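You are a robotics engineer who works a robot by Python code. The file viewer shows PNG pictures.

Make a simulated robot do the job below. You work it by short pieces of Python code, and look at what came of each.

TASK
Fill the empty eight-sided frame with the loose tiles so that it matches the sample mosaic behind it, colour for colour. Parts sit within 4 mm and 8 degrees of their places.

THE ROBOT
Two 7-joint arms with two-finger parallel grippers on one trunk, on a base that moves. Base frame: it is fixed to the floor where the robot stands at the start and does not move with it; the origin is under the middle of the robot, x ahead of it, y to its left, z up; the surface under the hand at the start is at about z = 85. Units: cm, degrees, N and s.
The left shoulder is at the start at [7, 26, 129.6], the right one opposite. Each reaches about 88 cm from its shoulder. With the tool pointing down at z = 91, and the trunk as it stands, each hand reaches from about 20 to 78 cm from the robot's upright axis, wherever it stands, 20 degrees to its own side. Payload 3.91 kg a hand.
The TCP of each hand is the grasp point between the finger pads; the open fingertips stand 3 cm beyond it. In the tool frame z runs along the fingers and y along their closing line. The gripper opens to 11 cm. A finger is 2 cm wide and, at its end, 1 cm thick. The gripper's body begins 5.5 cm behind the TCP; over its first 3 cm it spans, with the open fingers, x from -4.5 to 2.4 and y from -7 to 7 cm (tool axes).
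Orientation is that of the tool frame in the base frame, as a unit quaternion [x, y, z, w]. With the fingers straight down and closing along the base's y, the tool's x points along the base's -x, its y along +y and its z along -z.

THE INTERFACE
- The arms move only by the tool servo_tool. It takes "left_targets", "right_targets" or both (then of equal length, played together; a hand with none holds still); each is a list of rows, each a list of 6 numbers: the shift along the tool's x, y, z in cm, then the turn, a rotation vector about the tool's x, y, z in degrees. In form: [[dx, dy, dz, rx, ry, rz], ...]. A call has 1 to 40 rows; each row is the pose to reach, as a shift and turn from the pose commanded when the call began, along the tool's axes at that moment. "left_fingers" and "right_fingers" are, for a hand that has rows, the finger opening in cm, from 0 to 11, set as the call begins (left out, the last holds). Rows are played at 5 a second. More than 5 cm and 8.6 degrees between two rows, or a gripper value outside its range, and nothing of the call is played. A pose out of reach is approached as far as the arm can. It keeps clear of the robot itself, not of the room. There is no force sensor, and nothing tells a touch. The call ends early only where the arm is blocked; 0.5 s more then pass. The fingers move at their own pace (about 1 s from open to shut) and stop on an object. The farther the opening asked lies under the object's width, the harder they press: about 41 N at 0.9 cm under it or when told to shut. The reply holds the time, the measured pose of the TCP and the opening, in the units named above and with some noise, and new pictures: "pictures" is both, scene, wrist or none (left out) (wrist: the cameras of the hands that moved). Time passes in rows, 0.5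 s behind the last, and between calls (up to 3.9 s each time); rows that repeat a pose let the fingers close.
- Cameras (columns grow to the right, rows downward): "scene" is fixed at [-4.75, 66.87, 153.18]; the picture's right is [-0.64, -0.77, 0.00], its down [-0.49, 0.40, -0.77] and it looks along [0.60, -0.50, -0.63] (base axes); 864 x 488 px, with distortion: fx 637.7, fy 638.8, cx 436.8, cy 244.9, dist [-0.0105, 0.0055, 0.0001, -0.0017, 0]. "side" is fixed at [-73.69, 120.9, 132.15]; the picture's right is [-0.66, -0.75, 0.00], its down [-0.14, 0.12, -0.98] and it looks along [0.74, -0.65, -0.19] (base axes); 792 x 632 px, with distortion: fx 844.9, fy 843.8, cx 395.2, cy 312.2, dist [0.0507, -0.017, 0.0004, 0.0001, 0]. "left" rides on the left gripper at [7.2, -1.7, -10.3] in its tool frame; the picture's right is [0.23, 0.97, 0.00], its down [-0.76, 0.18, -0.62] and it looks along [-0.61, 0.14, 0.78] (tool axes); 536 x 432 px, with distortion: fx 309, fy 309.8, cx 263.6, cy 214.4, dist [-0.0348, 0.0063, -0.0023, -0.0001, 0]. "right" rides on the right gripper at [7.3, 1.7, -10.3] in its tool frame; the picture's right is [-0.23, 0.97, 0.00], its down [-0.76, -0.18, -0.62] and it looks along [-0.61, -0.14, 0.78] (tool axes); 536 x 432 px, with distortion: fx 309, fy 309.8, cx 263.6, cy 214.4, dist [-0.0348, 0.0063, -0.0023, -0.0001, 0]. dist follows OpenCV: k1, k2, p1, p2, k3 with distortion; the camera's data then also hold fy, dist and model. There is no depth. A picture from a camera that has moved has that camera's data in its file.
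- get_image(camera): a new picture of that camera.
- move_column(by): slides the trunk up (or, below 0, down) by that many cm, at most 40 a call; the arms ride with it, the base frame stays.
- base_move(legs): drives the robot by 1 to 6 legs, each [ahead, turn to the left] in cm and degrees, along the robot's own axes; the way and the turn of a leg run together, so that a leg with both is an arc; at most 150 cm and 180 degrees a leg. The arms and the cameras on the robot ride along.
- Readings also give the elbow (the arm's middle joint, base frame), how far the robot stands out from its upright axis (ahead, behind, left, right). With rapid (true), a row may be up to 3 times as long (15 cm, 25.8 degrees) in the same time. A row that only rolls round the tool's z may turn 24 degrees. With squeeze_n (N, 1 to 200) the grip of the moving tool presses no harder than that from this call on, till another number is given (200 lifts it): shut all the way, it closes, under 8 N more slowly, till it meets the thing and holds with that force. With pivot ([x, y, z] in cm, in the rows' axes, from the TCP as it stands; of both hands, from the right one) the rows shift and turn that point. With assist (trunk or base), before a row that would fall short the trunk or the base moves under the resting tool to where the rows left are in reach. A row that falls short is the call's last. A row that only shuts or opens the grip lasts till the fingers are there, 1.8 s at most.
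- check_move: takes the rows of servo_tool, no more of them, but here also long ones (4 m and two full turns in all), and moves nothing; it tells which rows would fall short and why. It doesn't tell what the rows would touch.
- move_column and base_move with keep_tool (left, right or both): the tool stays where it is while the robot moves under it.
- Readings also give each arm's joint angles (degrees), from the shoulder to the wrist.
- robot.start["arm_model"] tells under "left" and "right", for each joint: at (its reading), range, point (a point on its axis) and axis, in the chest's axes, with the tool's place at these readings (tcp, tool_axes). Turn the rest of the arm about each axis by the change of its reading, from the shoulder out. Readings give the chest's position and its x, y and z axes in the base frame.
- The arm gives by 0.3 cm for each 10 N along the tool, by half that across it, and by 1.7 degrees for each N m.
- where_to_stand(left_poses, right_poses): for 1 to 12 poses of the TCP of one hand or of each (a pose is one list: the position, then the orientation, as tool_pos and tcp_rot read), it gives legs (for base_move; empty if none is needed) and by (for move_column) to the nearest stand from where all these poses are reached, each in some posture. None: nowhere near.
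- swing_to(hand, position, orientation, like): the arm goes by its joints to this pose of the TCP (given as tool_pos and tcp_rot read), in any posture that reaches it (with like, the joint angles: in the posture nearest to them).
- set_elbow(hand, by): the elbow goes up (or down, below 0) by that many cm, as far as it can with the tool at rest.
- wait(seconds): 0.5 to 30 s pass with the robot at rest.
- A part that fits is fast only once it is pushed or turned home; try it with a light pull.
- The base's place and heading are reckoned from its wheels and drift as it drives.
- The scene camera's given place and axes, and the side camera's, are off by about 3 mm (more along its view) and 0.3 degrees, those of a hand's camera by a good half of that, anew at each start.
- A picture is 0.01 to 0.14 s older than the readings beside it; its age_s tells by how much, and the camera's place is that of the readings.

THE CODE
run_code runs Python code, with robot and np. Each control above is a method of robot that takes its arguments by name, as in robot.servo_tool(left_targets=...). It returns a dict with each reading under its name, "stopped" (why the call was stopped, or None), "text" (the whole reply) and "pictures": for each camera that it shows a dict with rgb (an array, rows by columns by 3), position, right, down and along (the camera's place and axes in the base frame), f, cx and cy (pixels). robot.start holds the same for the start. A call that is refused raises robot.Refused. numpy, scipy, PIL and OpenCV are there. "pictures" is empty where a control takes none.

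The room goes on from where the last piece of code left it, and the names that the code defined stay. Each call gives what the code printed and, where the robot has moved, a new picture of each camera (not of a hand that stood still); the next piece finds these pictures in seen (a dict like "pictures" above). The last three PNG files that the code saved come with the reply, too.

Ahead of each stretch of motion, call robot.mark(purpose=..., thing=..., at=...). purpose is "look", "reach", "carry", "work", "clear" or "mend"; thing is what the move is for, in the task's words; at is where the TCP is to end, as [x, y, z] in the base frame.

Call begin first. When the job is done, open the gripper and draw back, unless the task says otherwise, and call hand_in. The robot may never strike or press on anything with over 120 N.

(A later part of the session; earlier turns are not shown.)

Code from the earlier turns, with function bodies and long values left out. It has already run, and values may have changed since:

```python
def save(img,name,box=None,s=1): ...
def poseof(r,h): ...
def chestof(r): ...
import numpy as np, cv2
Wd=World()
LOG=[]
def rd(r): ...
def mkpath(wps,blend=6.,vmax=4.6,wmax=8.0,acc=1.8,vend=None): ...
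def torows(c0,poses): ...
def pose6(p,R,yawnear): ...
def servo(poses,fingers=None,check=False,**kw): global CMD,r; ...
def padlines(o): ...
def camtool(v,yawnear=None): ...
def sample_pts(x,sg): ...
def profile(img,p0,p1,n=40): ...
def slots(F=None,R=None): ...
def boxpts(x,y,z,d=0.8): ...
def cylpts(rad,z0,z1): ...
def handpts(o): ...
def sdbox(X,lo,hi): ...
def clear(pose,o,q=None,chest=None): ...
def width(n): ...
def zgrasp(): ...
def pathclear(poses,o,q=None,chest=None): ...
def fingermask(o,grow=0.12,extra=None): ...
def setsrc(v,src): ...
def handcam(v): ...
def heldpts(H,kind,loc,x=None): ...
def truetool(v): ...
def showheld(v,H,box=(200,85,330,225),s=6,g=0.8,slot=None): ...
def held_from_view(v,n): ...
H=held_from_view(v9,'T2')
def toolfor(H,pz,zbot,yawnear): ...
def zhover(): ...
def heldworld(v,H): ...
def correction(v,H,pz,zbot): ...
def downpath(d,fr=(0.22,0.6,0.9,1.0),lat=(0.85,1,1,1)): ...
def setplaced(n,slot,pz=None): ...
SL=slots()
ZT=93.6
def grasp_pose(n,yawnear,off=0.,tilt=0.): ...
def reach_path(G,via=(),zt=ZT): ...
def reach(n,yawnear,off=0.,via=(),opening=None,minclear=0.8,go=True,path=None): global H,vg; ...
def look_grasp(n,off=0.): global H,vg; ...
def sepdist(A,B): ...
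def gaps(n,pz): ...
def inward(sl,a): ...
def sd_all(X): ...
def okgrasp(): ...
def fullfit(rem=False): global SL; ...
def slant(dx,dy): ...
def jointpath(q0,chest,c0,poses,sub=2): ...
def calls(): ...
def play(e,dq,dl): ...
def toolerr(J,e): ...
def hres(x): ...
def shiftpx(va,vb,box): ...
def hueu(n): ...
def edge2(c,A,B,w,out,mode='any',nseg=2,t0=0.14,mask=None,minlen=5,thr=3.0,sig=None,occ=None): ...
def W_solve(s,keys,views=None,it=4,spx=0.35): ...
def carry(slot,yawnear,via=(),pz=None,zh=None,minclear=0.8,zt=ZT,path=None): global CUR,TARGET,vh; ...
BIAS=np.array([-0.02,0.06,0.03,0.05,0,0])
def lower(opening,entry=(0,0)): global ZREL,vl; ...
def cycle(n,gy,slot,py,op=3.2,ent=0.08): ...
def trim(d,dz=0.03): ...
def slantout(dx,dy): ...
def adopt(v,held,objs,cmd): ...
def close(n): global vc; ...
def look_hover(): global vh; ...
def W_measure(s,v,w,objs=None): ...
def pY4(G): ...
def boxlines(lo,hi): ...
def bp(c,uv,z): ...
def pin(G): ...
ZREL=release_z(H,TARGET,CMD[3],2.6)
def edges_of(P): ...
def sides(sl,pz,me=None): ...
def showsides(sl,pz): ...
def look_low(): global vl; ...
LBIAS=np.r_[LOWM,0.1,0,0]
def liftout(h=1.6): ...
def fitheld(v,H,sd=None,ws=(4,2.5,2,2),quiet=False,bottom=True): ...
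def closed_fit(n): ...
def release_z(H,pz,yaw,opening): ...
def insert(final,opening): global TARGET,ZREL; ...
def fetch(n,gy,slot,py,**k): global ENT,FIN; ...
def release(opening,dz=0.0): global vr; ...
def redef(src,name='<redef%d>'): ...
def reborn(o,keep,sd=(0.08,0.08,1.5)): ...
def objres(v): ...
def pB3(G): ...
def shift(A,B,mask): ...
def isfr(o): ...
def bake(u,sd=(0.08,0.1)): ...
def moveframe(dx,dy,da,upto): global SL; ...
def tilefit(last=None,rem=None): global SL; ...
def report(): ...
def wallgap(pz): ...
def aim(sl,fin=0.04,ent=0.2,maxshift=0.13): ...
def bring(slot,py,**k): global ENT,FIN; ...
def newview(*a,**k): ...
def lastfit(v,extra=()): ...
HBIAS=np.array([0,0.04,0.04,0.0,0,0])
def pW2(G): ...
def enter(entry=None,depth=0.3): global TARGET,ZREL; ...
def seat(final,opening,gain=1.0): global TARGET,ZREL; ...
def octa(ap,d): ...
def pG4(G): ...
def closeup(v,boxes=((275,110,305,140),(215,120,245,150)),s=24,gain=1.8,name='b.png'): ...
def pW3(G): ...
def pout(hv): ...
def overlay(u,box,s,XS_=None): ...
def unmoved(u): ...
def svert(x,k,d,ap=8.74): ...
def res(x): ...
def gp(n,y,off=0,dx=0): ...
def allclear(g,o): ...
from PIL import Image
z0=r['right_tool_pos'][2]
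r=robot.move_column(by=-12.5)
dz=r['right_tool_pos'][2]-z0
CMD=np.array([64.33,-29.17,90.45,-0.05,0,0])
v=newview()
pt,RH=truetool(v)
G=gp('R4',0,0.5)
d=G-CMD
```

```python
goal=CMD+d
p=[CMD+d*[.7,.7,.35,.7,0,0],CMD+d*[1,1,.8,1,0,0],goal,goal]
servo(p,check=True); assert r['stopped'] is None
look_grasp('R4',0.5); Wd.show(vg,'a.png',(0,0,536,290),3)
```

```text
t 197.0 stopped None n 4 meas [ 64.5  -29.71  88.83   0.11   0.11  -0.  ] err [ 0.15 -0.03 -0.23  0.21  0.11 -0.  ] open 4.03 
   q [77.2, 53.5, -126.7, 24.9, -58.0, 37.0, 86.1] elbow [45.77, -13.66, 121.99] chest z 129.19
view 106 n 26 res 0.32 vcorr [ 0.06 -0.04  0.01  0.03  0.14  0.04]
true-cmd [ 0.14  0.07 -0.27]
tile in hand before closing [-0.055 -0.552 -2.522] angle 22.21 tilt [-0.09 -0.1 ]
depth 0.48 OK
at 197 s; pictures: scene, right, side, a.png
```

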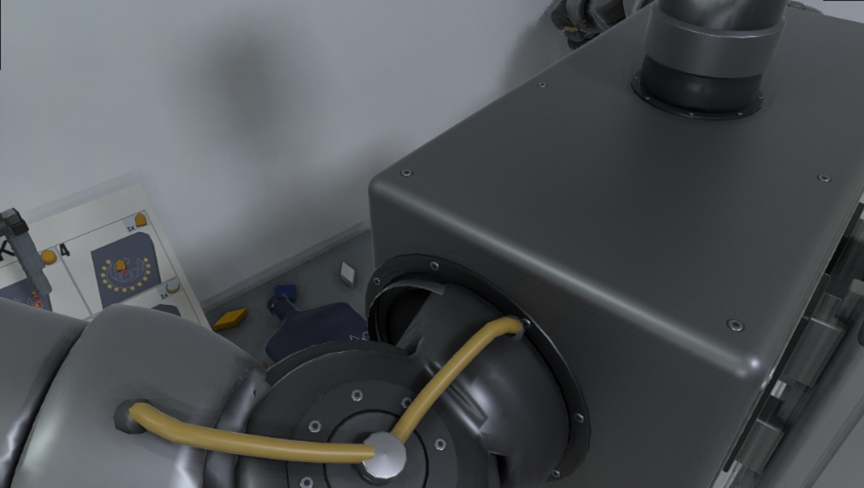

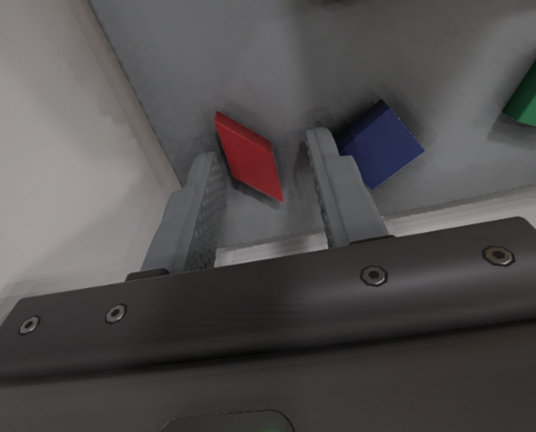

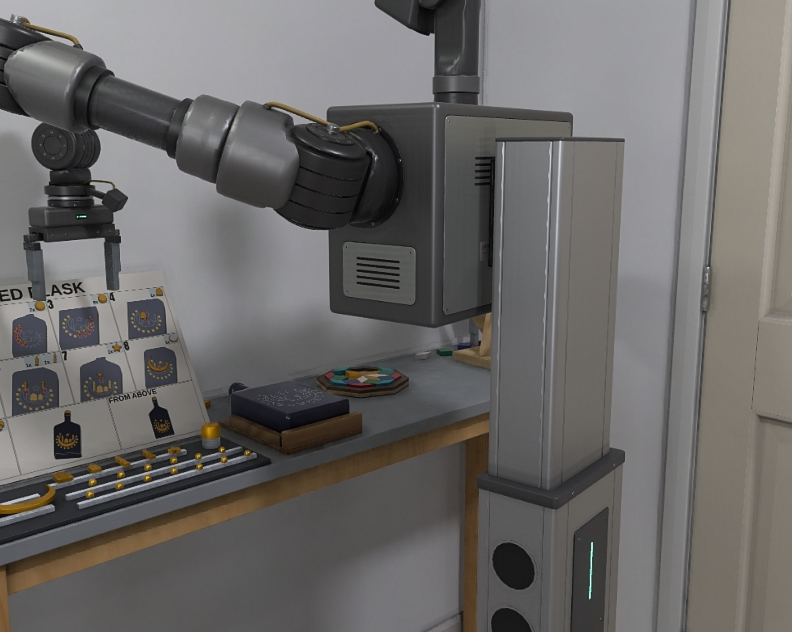

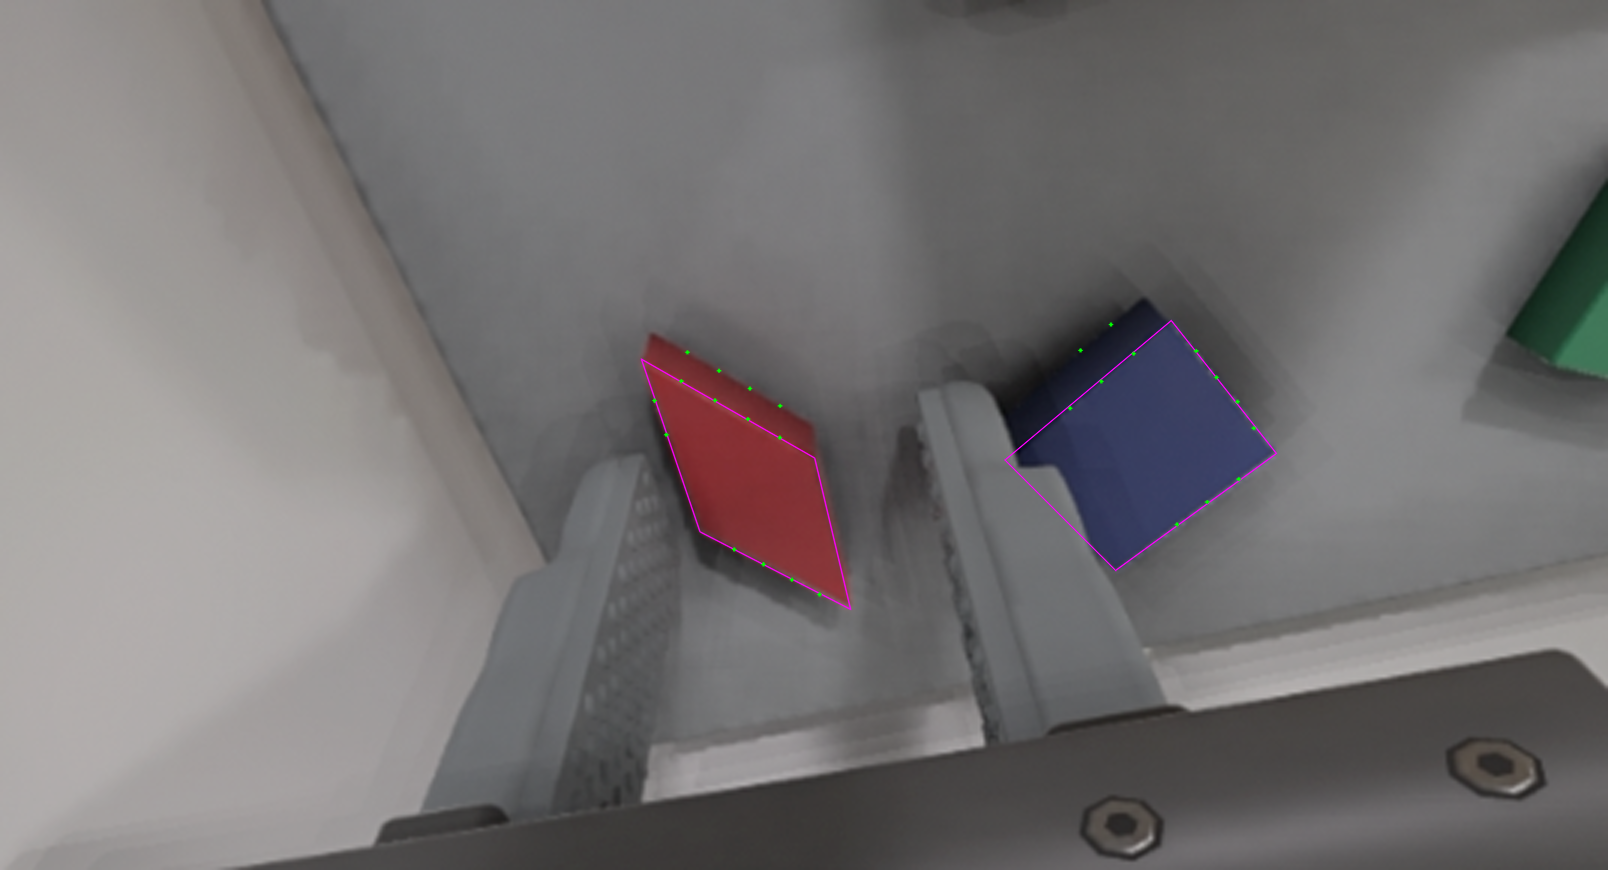

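```python
close('R4')
print(CMD)
CMD=CMD+np.array([0.10,0.03,-0.29,-0.04,0,0]); print(CMD)
ENT,FIN=aim('o7'); print(SL['o7'],ENT,FIN); showsides('o7',SL['o7'][1]); showsides('o7',ENT); showsides('o7',FIN)
hv=toolfor(H,SL['o7'][1],zhover(),25)-HBIAS; print(hv,HBIAS,LBIAS)
def pathR4(hv): return mkpath([CMD,[64.4,-29.1,101.5,0,0,0],[64.4,-17,101.9,0,0,0],[63.6,-6,101.0,5,0,0],np.r_[hv[:2],ZT+1.0,hv[3:]],hv],blend=[3.5,4,6,1.5],acc=1.7,vend=0.4)
p=pathR4(hv); c_,mg,Q=pathclear(p,2.04)
for pp,qq in zip(p,Q): print(pp[:4].round(1),clear(pp,2.04,qq[:7],chestof(r)),qq[:7].round(0))
print(robot.check_move(right_targets=torows(CMD,p))['text'])
save(showheld(vc,H,s=5),'b.png')
```

```text
t 197.8 stopped None n 1 meas [ 64.53 -29.71  88.81   0.11   0.11  -0.  ] err [ 0.18 -0.03 -0.25  0.21  0.11 -0.  ] open 1.96 
   q [77.1, 53.4, -126.9, 24.7, -57.8, 37.3, 86.2] elbow [46.06, -13.9, 121.75] chest z 129.19
settle while closing [ 0.008  0.008 -0.017] n 20 ['B4'] read dz -0.02
mu [-0.062  0.012 -2.505 22.5    0.    -0.098]
held [-0.096  0.012 -2.506 22.515 -0.032 -0.132] n 19 rms 0.45
[ 64.35 -29.68  89.06  -0.1    0.     0.  ]
[ 64.45 -29.65  88.77  -0.14   0.     0.  ]
('R', array([ 61.15,  10.05, 407.76])) [ 61.03  10.16 407.76] [ 61.16  10.04 407.76]
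   sides [None, None, ('wall', [0.05, 0.05]), ('wall', [0.05, 0.05])]
   sides [None, None, ('wall', [0.2, 0.2]), ('wall', [0.2, 0.2])]
   sides [None, None, ('wall', [0.04, 0.04]), ('wall', [0.04, 0.04])]
[61.24 10.04 91.07 25.24  0.    0.  ] [0.   0.04 0.04 0.   0.   0.  ] [-0.02  0.1   0.06  0.1   0.    0.  ]
rows 19 clear 1.1 rightwall @0 margins [68. 68. 21. 24.  3. 80. 42.] ikerr 0.00 qend [  86.   45. -109.   98.  -69.   -5.  128.]
[ 64.4 -29.6  89.7  -0.1] (np.float64(1.1473487051845694), 'rightwall') [  79.   55. -126.   26.  -60.   35.   85.]
[ 64.4 -29.5  92.3  -0.1] (np.float64(1.2626606481926643), 'rightwall') [  84.   57. -124.   31.  -65.   30.   83.]
[ 64.4 -29.3  96.5  -0.1] (np.float64(1.4478435511692638), 'rightwall') [  91.   60. -123.   35.  -71.   26.   81.]
[ 64.4 -28.1 100.8  -0. ] (np.float64(2.15981513501396), 'arm_backwall') [  99.   62. -121.   42.  -78.   20.   82.]
[ 64.4 -23.7 101.7   0. ] (np.float64(2.4992883218192103), 'arm_backwall') [ 102.   66. -116.   57.  -80.   12.   92.]
[ 64.4 -19.1 101.8   0.1] (np.float64(2.5800193646513234), 'arm_backwall') [ 102.   66. -113.   68.  -81.    9.  102.]
[ 64.2 -14.5 101.7   1.2] (np.float64(2.713016414303456), 'arm_backwall') [ 101.   66. -110.   77.  -81.    7.  111.]
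[ 63.9 -10.  101.3   3.3] (np.float64(2.9390037172679753), 'arm_backwall') [ 100.   64. -109.   85.  -81.    5.  118.]
[ 63.5  -5.9 100.5   6.2] (np.float64(3.193008209826945), 'arm_backwall') [  99.   62. -108.   90.  -79.    4.  123.]
[63.  -2.2 99.5  9.9] (np.float64(3.4518922027397734), 'arm_backwall') [  97.   59. -108.   94.  -78.    3.  126.]
[62.6  0.9 98.2 13.8] (np.float64(3.687733337666603), 'arm_backwall') [  95.   56. -108.   97.  -76.    1.  128.]
[62.2  3.7 97.1 17.3] (np.float64(3.87670732027411), 'arm_backwall') [  94.   53. -108.   99.  -75.   -0.  129.]
[61.8  6.1 96.2 20.3] (np.float64(4.028200420925631), 'arm_backwall') [  92.   51. -108.  100.  -74.   -1.  130.]
[61.5  8.2 95.3 22.9] (np.float64(4.1519655847780355), 'arm_backwall') [  91.   48. -108.  100.  -73.   -2.  130.]
[61.3  9.7 94.4 24.8] (np.float64(4.20949421231241), 'arm_backwall') [  90.   46. -108.  100.  -72.   -3.  130.]
[61.2 10.  93.  25.2] (np.float64(4.12912376683457), 'arm_backwall') [  88.   46. -108.   99.  -71.   -4.  129.]
[61.2 10.  92.  25.2] (np.float64(4.050701107526275), 'arm_backwall') [  87.   45. -109.   98.  -70.   -5.  129.]
[61.2 10.  91.3 25.2] (np.float64(4.0056877654799505), 'arm_backwall') [  87.   45. -109.   98.  -69.   -5.  128.]
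[61.2 10.  91.1 25.2] (np.float64(3.989712687763972), 'arm_backwall') [  86.   45. -109.   98.  -69.   -5.  128.]
every row is in reach
at 198 s; pictures: scene, right, side, b.png
```

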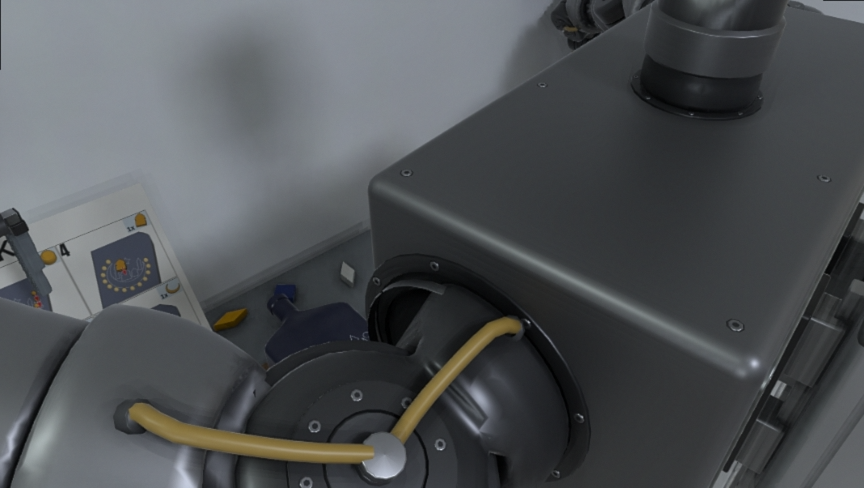

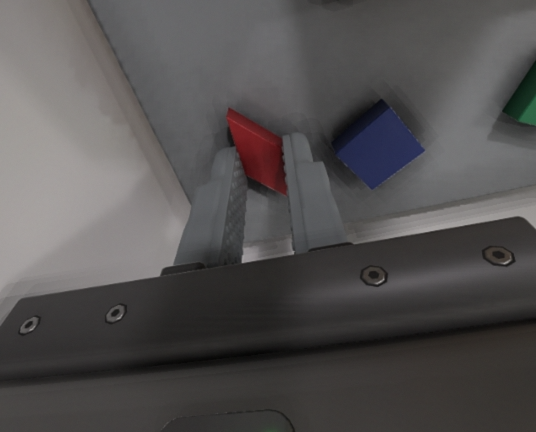

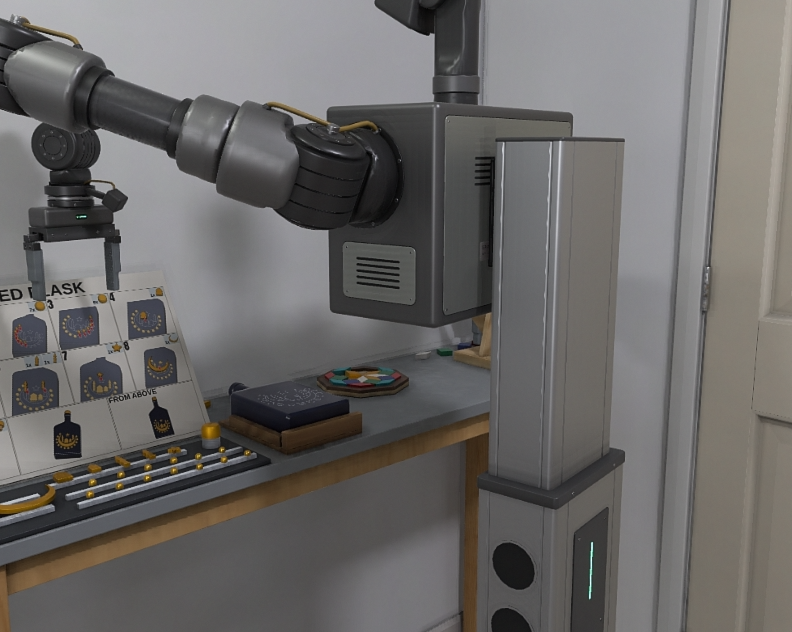

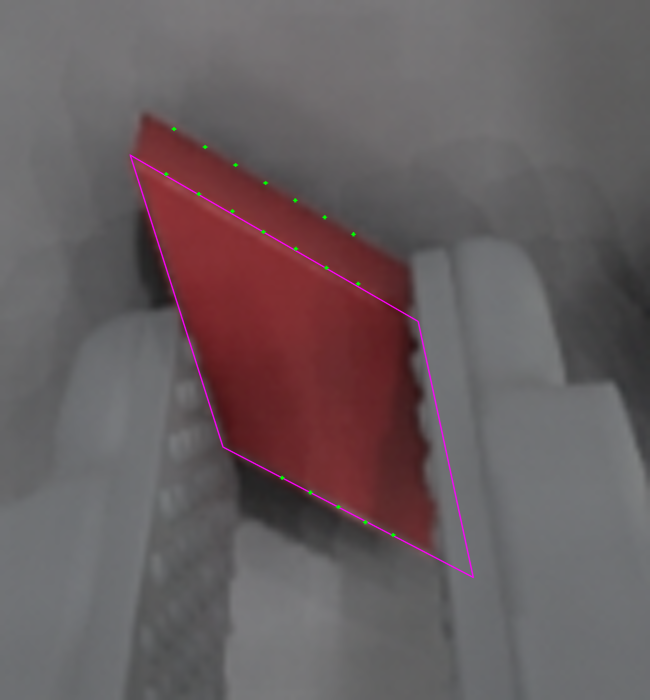

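```python
for x in (64.4,65.0):
  for z in (93.6,96,98,99,100,101.5):
    out=[]
    for y in np.arange(-29,-10,1.5):
        a=allclear(np.array([x,y,z,0,0,0]),2.04); out.append(a.get('sample',2.5))
    print(x,z,min(out),allclear(np.array([x,-21,z,0,0,0]),2.04))
for zz in (99.5,100.3):
    def pathR4(hv): return mkpath([CMD,[64.6,-29.0,zz,0,0,0],[64.7,-17,zz,0,0,0],[63.8,-7,zz-0.8,5,0,0],np.r_[hv[:2],ZT+1.0,hv[3:]],hv],blend=[3.0,4,6,1.5],acc=1.7,vend=0.4)
    p=pathR4(hv); c_,mg,Q=pathclear(p,2.04)
    print([ (round(clear(pp,2.04,qq[:7],chestof(r))[0],1),clear(pp,2.04,qq[:7],chestof(r))[1]) for pp,qq in zip(p[:9],Q)])
```

```text
64.4 93.6 -0.04 {'sample': 0.16}
64.4 96 2.11 {'sample': 2.32}
64.4 98 2.46 {'sample': 2.48}
64.4 99 2.46 {}
64.4 100 2.5 {}
64.4 101.5 2.5 {}
65.0 93.6 0.09 {'backwall': 2.45, 'sample': 0.39}
65.0 96 2.32 {'backwall': 2.45}
65.0 98 2.5 {'backwall': 2.45}
65.0 99 2.5 {'backwall': 2.45}
65.0 100 2.5 {'backwall': 2.45}
65.0 101.5 2.5 {'backwall': 2.45}
rows 19 clear 1.1 rightwall @0 margins [72. 68. 21. 24.  6. 80. 42.] ikerr 0.00 qend [  86.   45. -108.   98.  -70.   -6.  128.]
[(np.float64(1.2), 'rightwall'), (np.float64(1.3), 'rightwall'), (np.float64(1.6), 'rightwall'), (np.float64(2.1), 'arm_backwall'), (np.float64(2.3), 'arm_backwall'), (np.float64(2.3), 'arm_backwall'), (np.float64(2.5), 'arm_backwall'), (np.float64(2.7), 'arm_backwall'), (np.float64(3.0), 'arm_backwall')]
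rows 19 clear 1.1 rightwall @0 margins [71. 68. 21. 24.  5. 80. 42.] ikerr 0.00 qend [  86.   45. -108.   98.  -70.   -6.  128.]
[(np.float64(1.2), 'rightwall'), (np.float64(1.3), 'rightwall'), (np.float64(1.5), 'rightwall'), (np.float64(2.0), 'arm_backwall'), (np.float64(2.3), 'arm_backwall'), (np.float64(2.3), 'arm_backwall'), (np.float64(2.5), 'arm_backwall'), (np.float64(2.7), 'arm_backwall'), (np.float64(3.0), 'arm_backwall')]
at 198 s; pictures: none, as the robot has not moved
```

```python
zz=99.5
bring('o7',25,path=pathR4,minclear=1.0)
```

```text
rows 19 clear 1.1 rightwall @0 margins [72. 68. 21. 24.  6. 80. 42.] ikerr 0.00 qend [  86.   45. -108.   98.  -70.   -6.  128.]
t 202.0 stopped None n 19 meas [61.05 10.17 91.11 25.29  0.05  0.22] err [-0.07  0.02  0.04  0.05  0.05  0.22] open 1.95 
   q [89.3, 44.1, -114.3, 98.8, -65.8, -4.3, 129.9] elbow [50.44, -8.28, 127.6] chest z 129.3
view 108 n 91 res 0.15 vcorr [ 0.03 -0.13 -0.03 -0.08 -0.16  0.29]
view 108 n 91 res 0.13 vcorr [ 0.03 -0.13 -0.03 -0.05 -0.17  0.29]
held [-0.098  0.012 -2.507 22.475 -0.009 -0.111] n 13 rms 0.38
in-hand change [-0.002  0.    -0.001 -0.041]
true-cmd [-0.18 -0.01 -0.01]
tile [60.864 10.101 87.427 47.418] tilt [-0.24  0.15] -> d [ 0.166  0.059 -1.424  0.341]
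   sides [None, None, ('wall', [0.23, 0.21]), ('wall', [0.34, 0.32])]
   sides [None, None, ('wall', [0.2, 0.2]), ('wall', [0.2, 0.2])]
   sides [None, None, ('wall', [0.04, 0.04]), ('wall', [0.04, 0.04])]
at 202 s; pictures: scene, right, side, a.png, b.png
```

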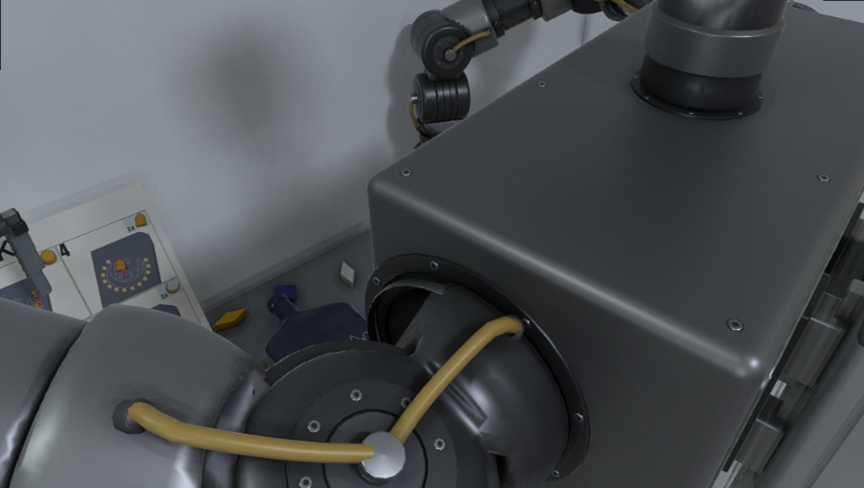

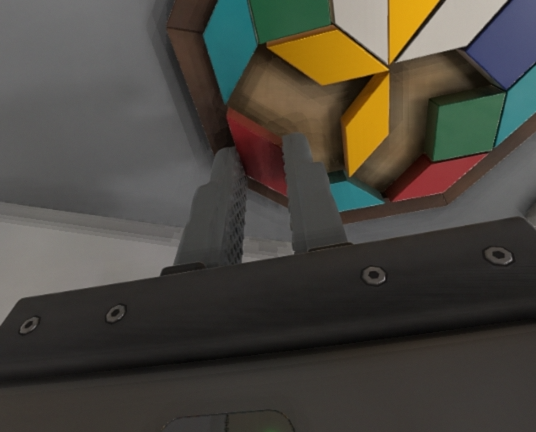

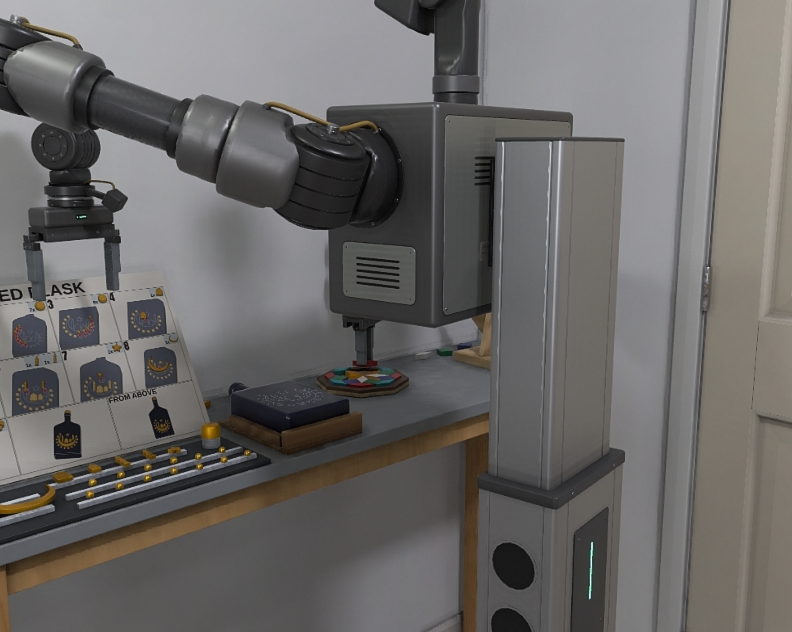

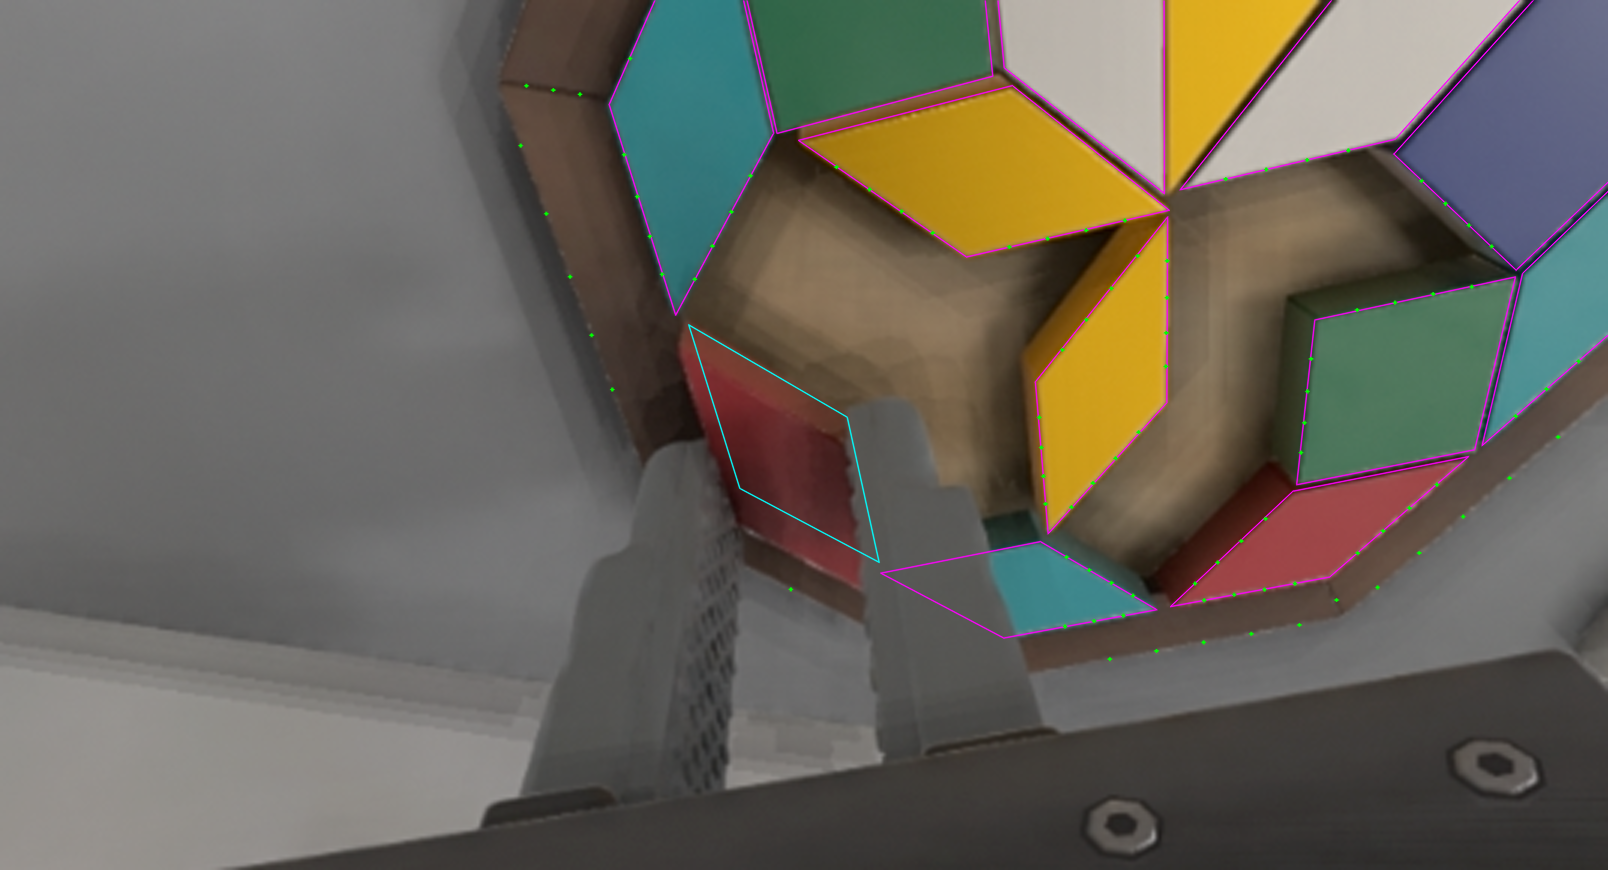

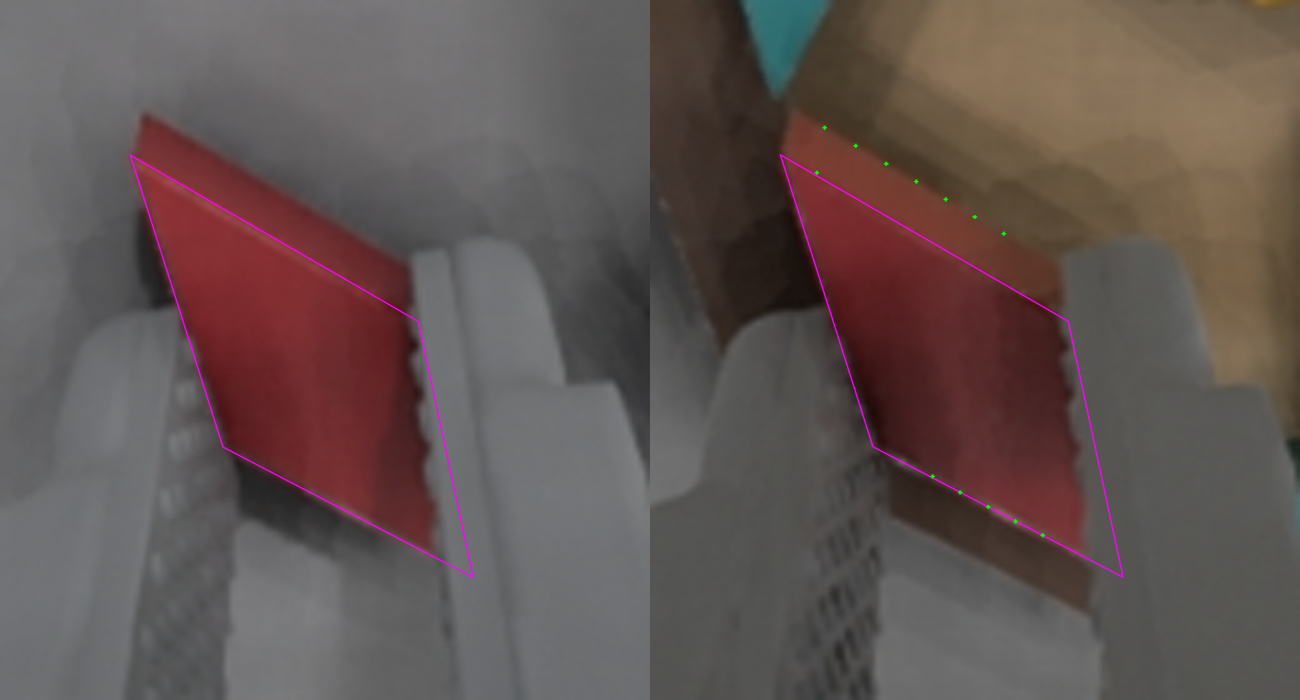

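```python
d=enter(ENT)
```

```text
tile [60.864 10.101 87.427 47.418] tilt [-0.24  0.15] -> d [ 0.166  0.059 -0.297  0.341]
hover err [-0.17 -0.02 -0.01 -0.32] pred [-0.1   0.01  0.02 -0.26]
t 203.1 stopped None n 4 meas [61.16 10.21 90.43 25.29 -0.04  0.36] err [-0.06  0.03 -0.01 -0.23 -0.04  0.36] open 1.95 
   q [88.6, 43.8, -114.3, 98.0, -65.2, -4.7, 129.4] elbow [50.67, -8.27, 127.12] chest z 129.3
view 109 n 89 res 0.19 vcorr [ 0.   -0.11 -0.11 -0.02 -0.18  0.34]
view 109 n 89 res 0.19 vcorr [ 0.   -0.11 -0.11 -0.01 -0.18  0.34]
true-cmd [-0.2  -0.03  0.  ]
in-hand vs hover [ 0.005 -0.     0.001 -0.032 -0.001 -0.003]
tile [60.936 10.105 86.815 47.442] tilt [-0.25  0.19] -> d [0.094 0.056 0.015 0.317]
   sides [None, None, ('wall', [0.2, 0.19]), ('wall', [0.27, 0.26])]
at 203 s; pictures: scene, right, side, a.png, b.png
```

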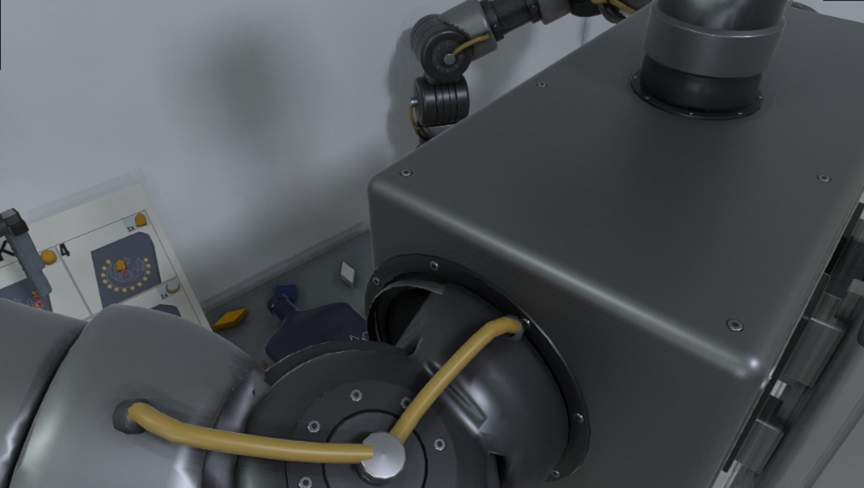

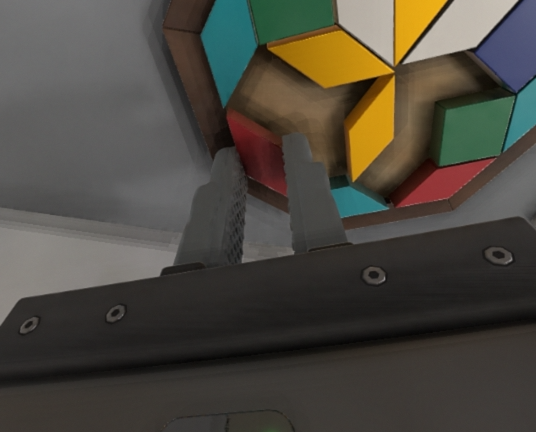

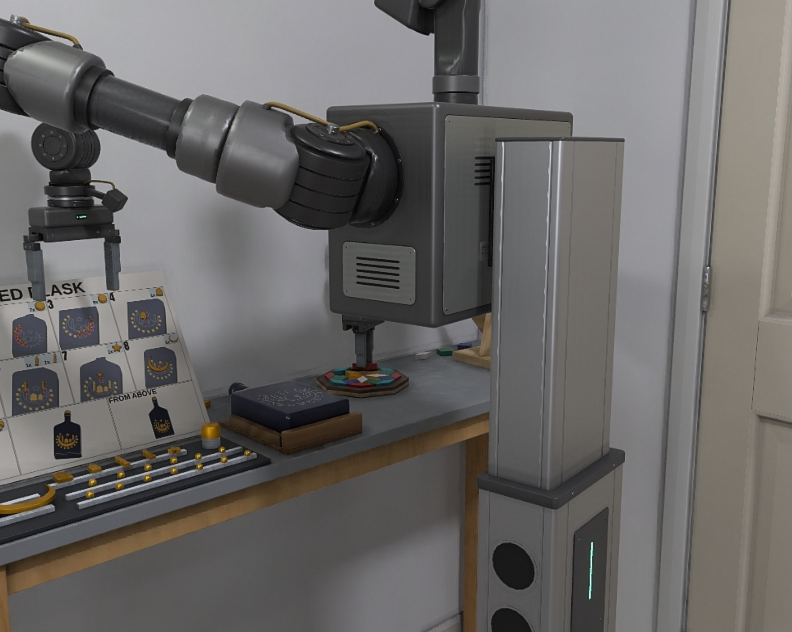

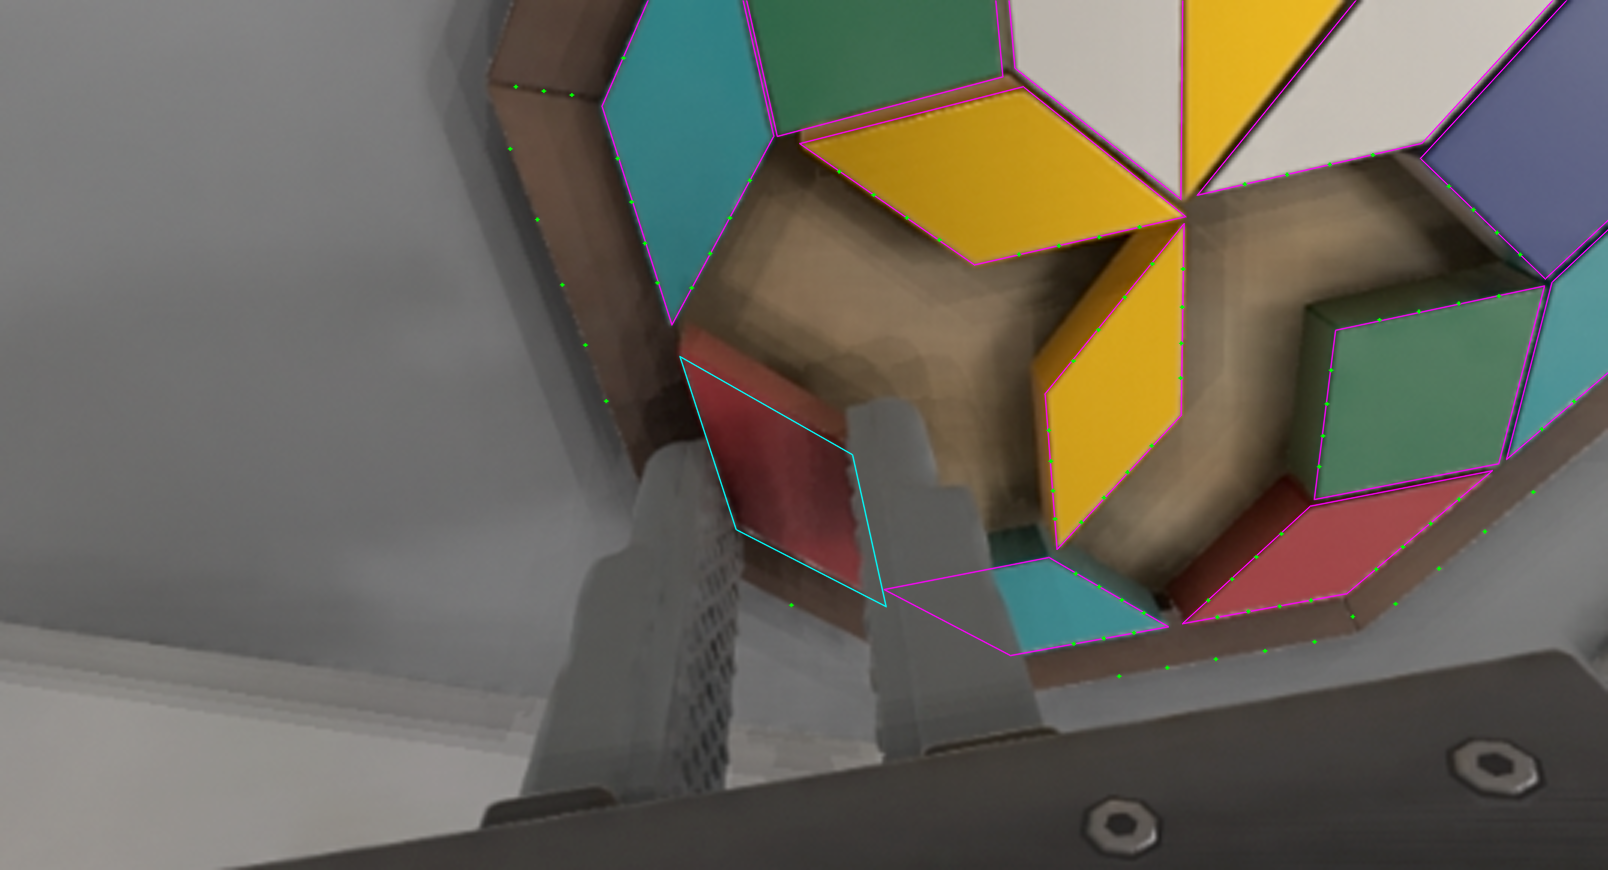

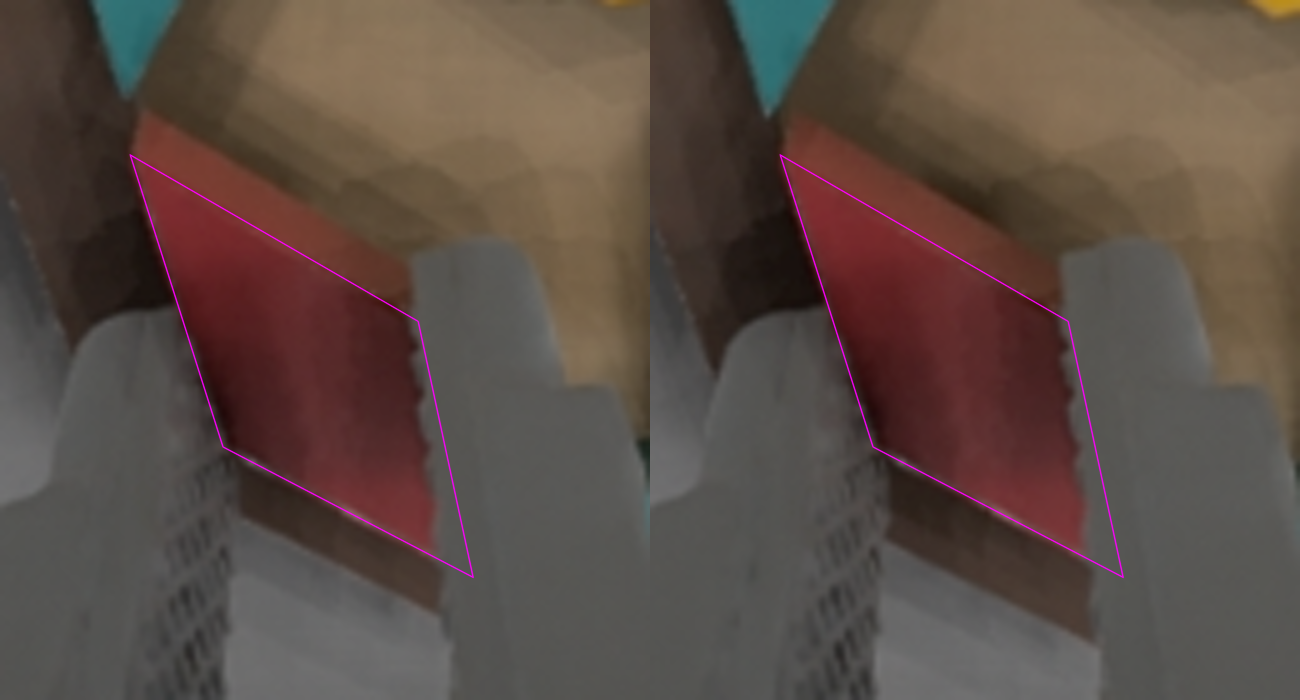

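```python
FIN=FIN.copy(); FIN[:2]+=inward('o7',0.04); showsides('o7',FIN); print(gaps('R4',FIN))
for s_ in ('q6','s7','q7'): print(s_,end=''); showsides(s_,SL[s_][1])
d=seat(FIN,2.9); print('drop',ZREL-Wd.p['fz'][1])
```

```text
sides [None, None, ('wall', [0.08, 0.08]), ('wall', [0.08, 0.08])]
{'o6': np.float64(0.187), 'o0': np.float64(0.189), 'wall': [0.077, 0.077]}
q6   sides [None, ('s6', [0.13, 0.15]), ('o6', [0.11, 0.11]), None]
s7   sides [None, ('s0', [0.16, 0.16]), ('s6', [-0.02, -0.0]), None]
q7   sides [('s0', [0.16, 0.15]), None, None, ('o0', [0.12, 0.12])]
tile [60.936 10.105 86.815 47.442] tilt [-0.25  0.19] -> d [ 0.193 -0.034 -0.665  0.317]
t 203.8 stopped None n 3 meas [61.24 10.18 89.82 25.29  0.05  0.22] err [-0.18  0.03  0.04 -0.23  0.05  0.22] open 1.95 
   q [87.8, 43.5, -114.4, 96.8, -64.6, -4.7, 128.6] elbow [50.56, -7.72, 126.92] chest z 129.3
view 110 n 87 res 0.18 vcorr [-0.02 -0.03  0.01 -0.05 -0.23  0.32]
view 110 n 87 res 0.18 vcorr [-0.02 -0.03  0.01 -0.05 -0.23  0.32]
true-cmd [-0.17 -0.03  0.03]
in-hand vs hover [ 0.001 -0.     0.001 -0.036 -0.014 -0.018]
tile [61.158 10.071 86.171 47.385] tilt [-0.17  0.2 ] -> d [-0.03  -0.    -0.022  0.374]
   sides [None, None, ('wall', [0.08, 0.06]), ('wall', [0.05, 0.03])]
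drop 0.14651549119487584
at 204 s; pictures: scene, right, side, a.png, b.png
```

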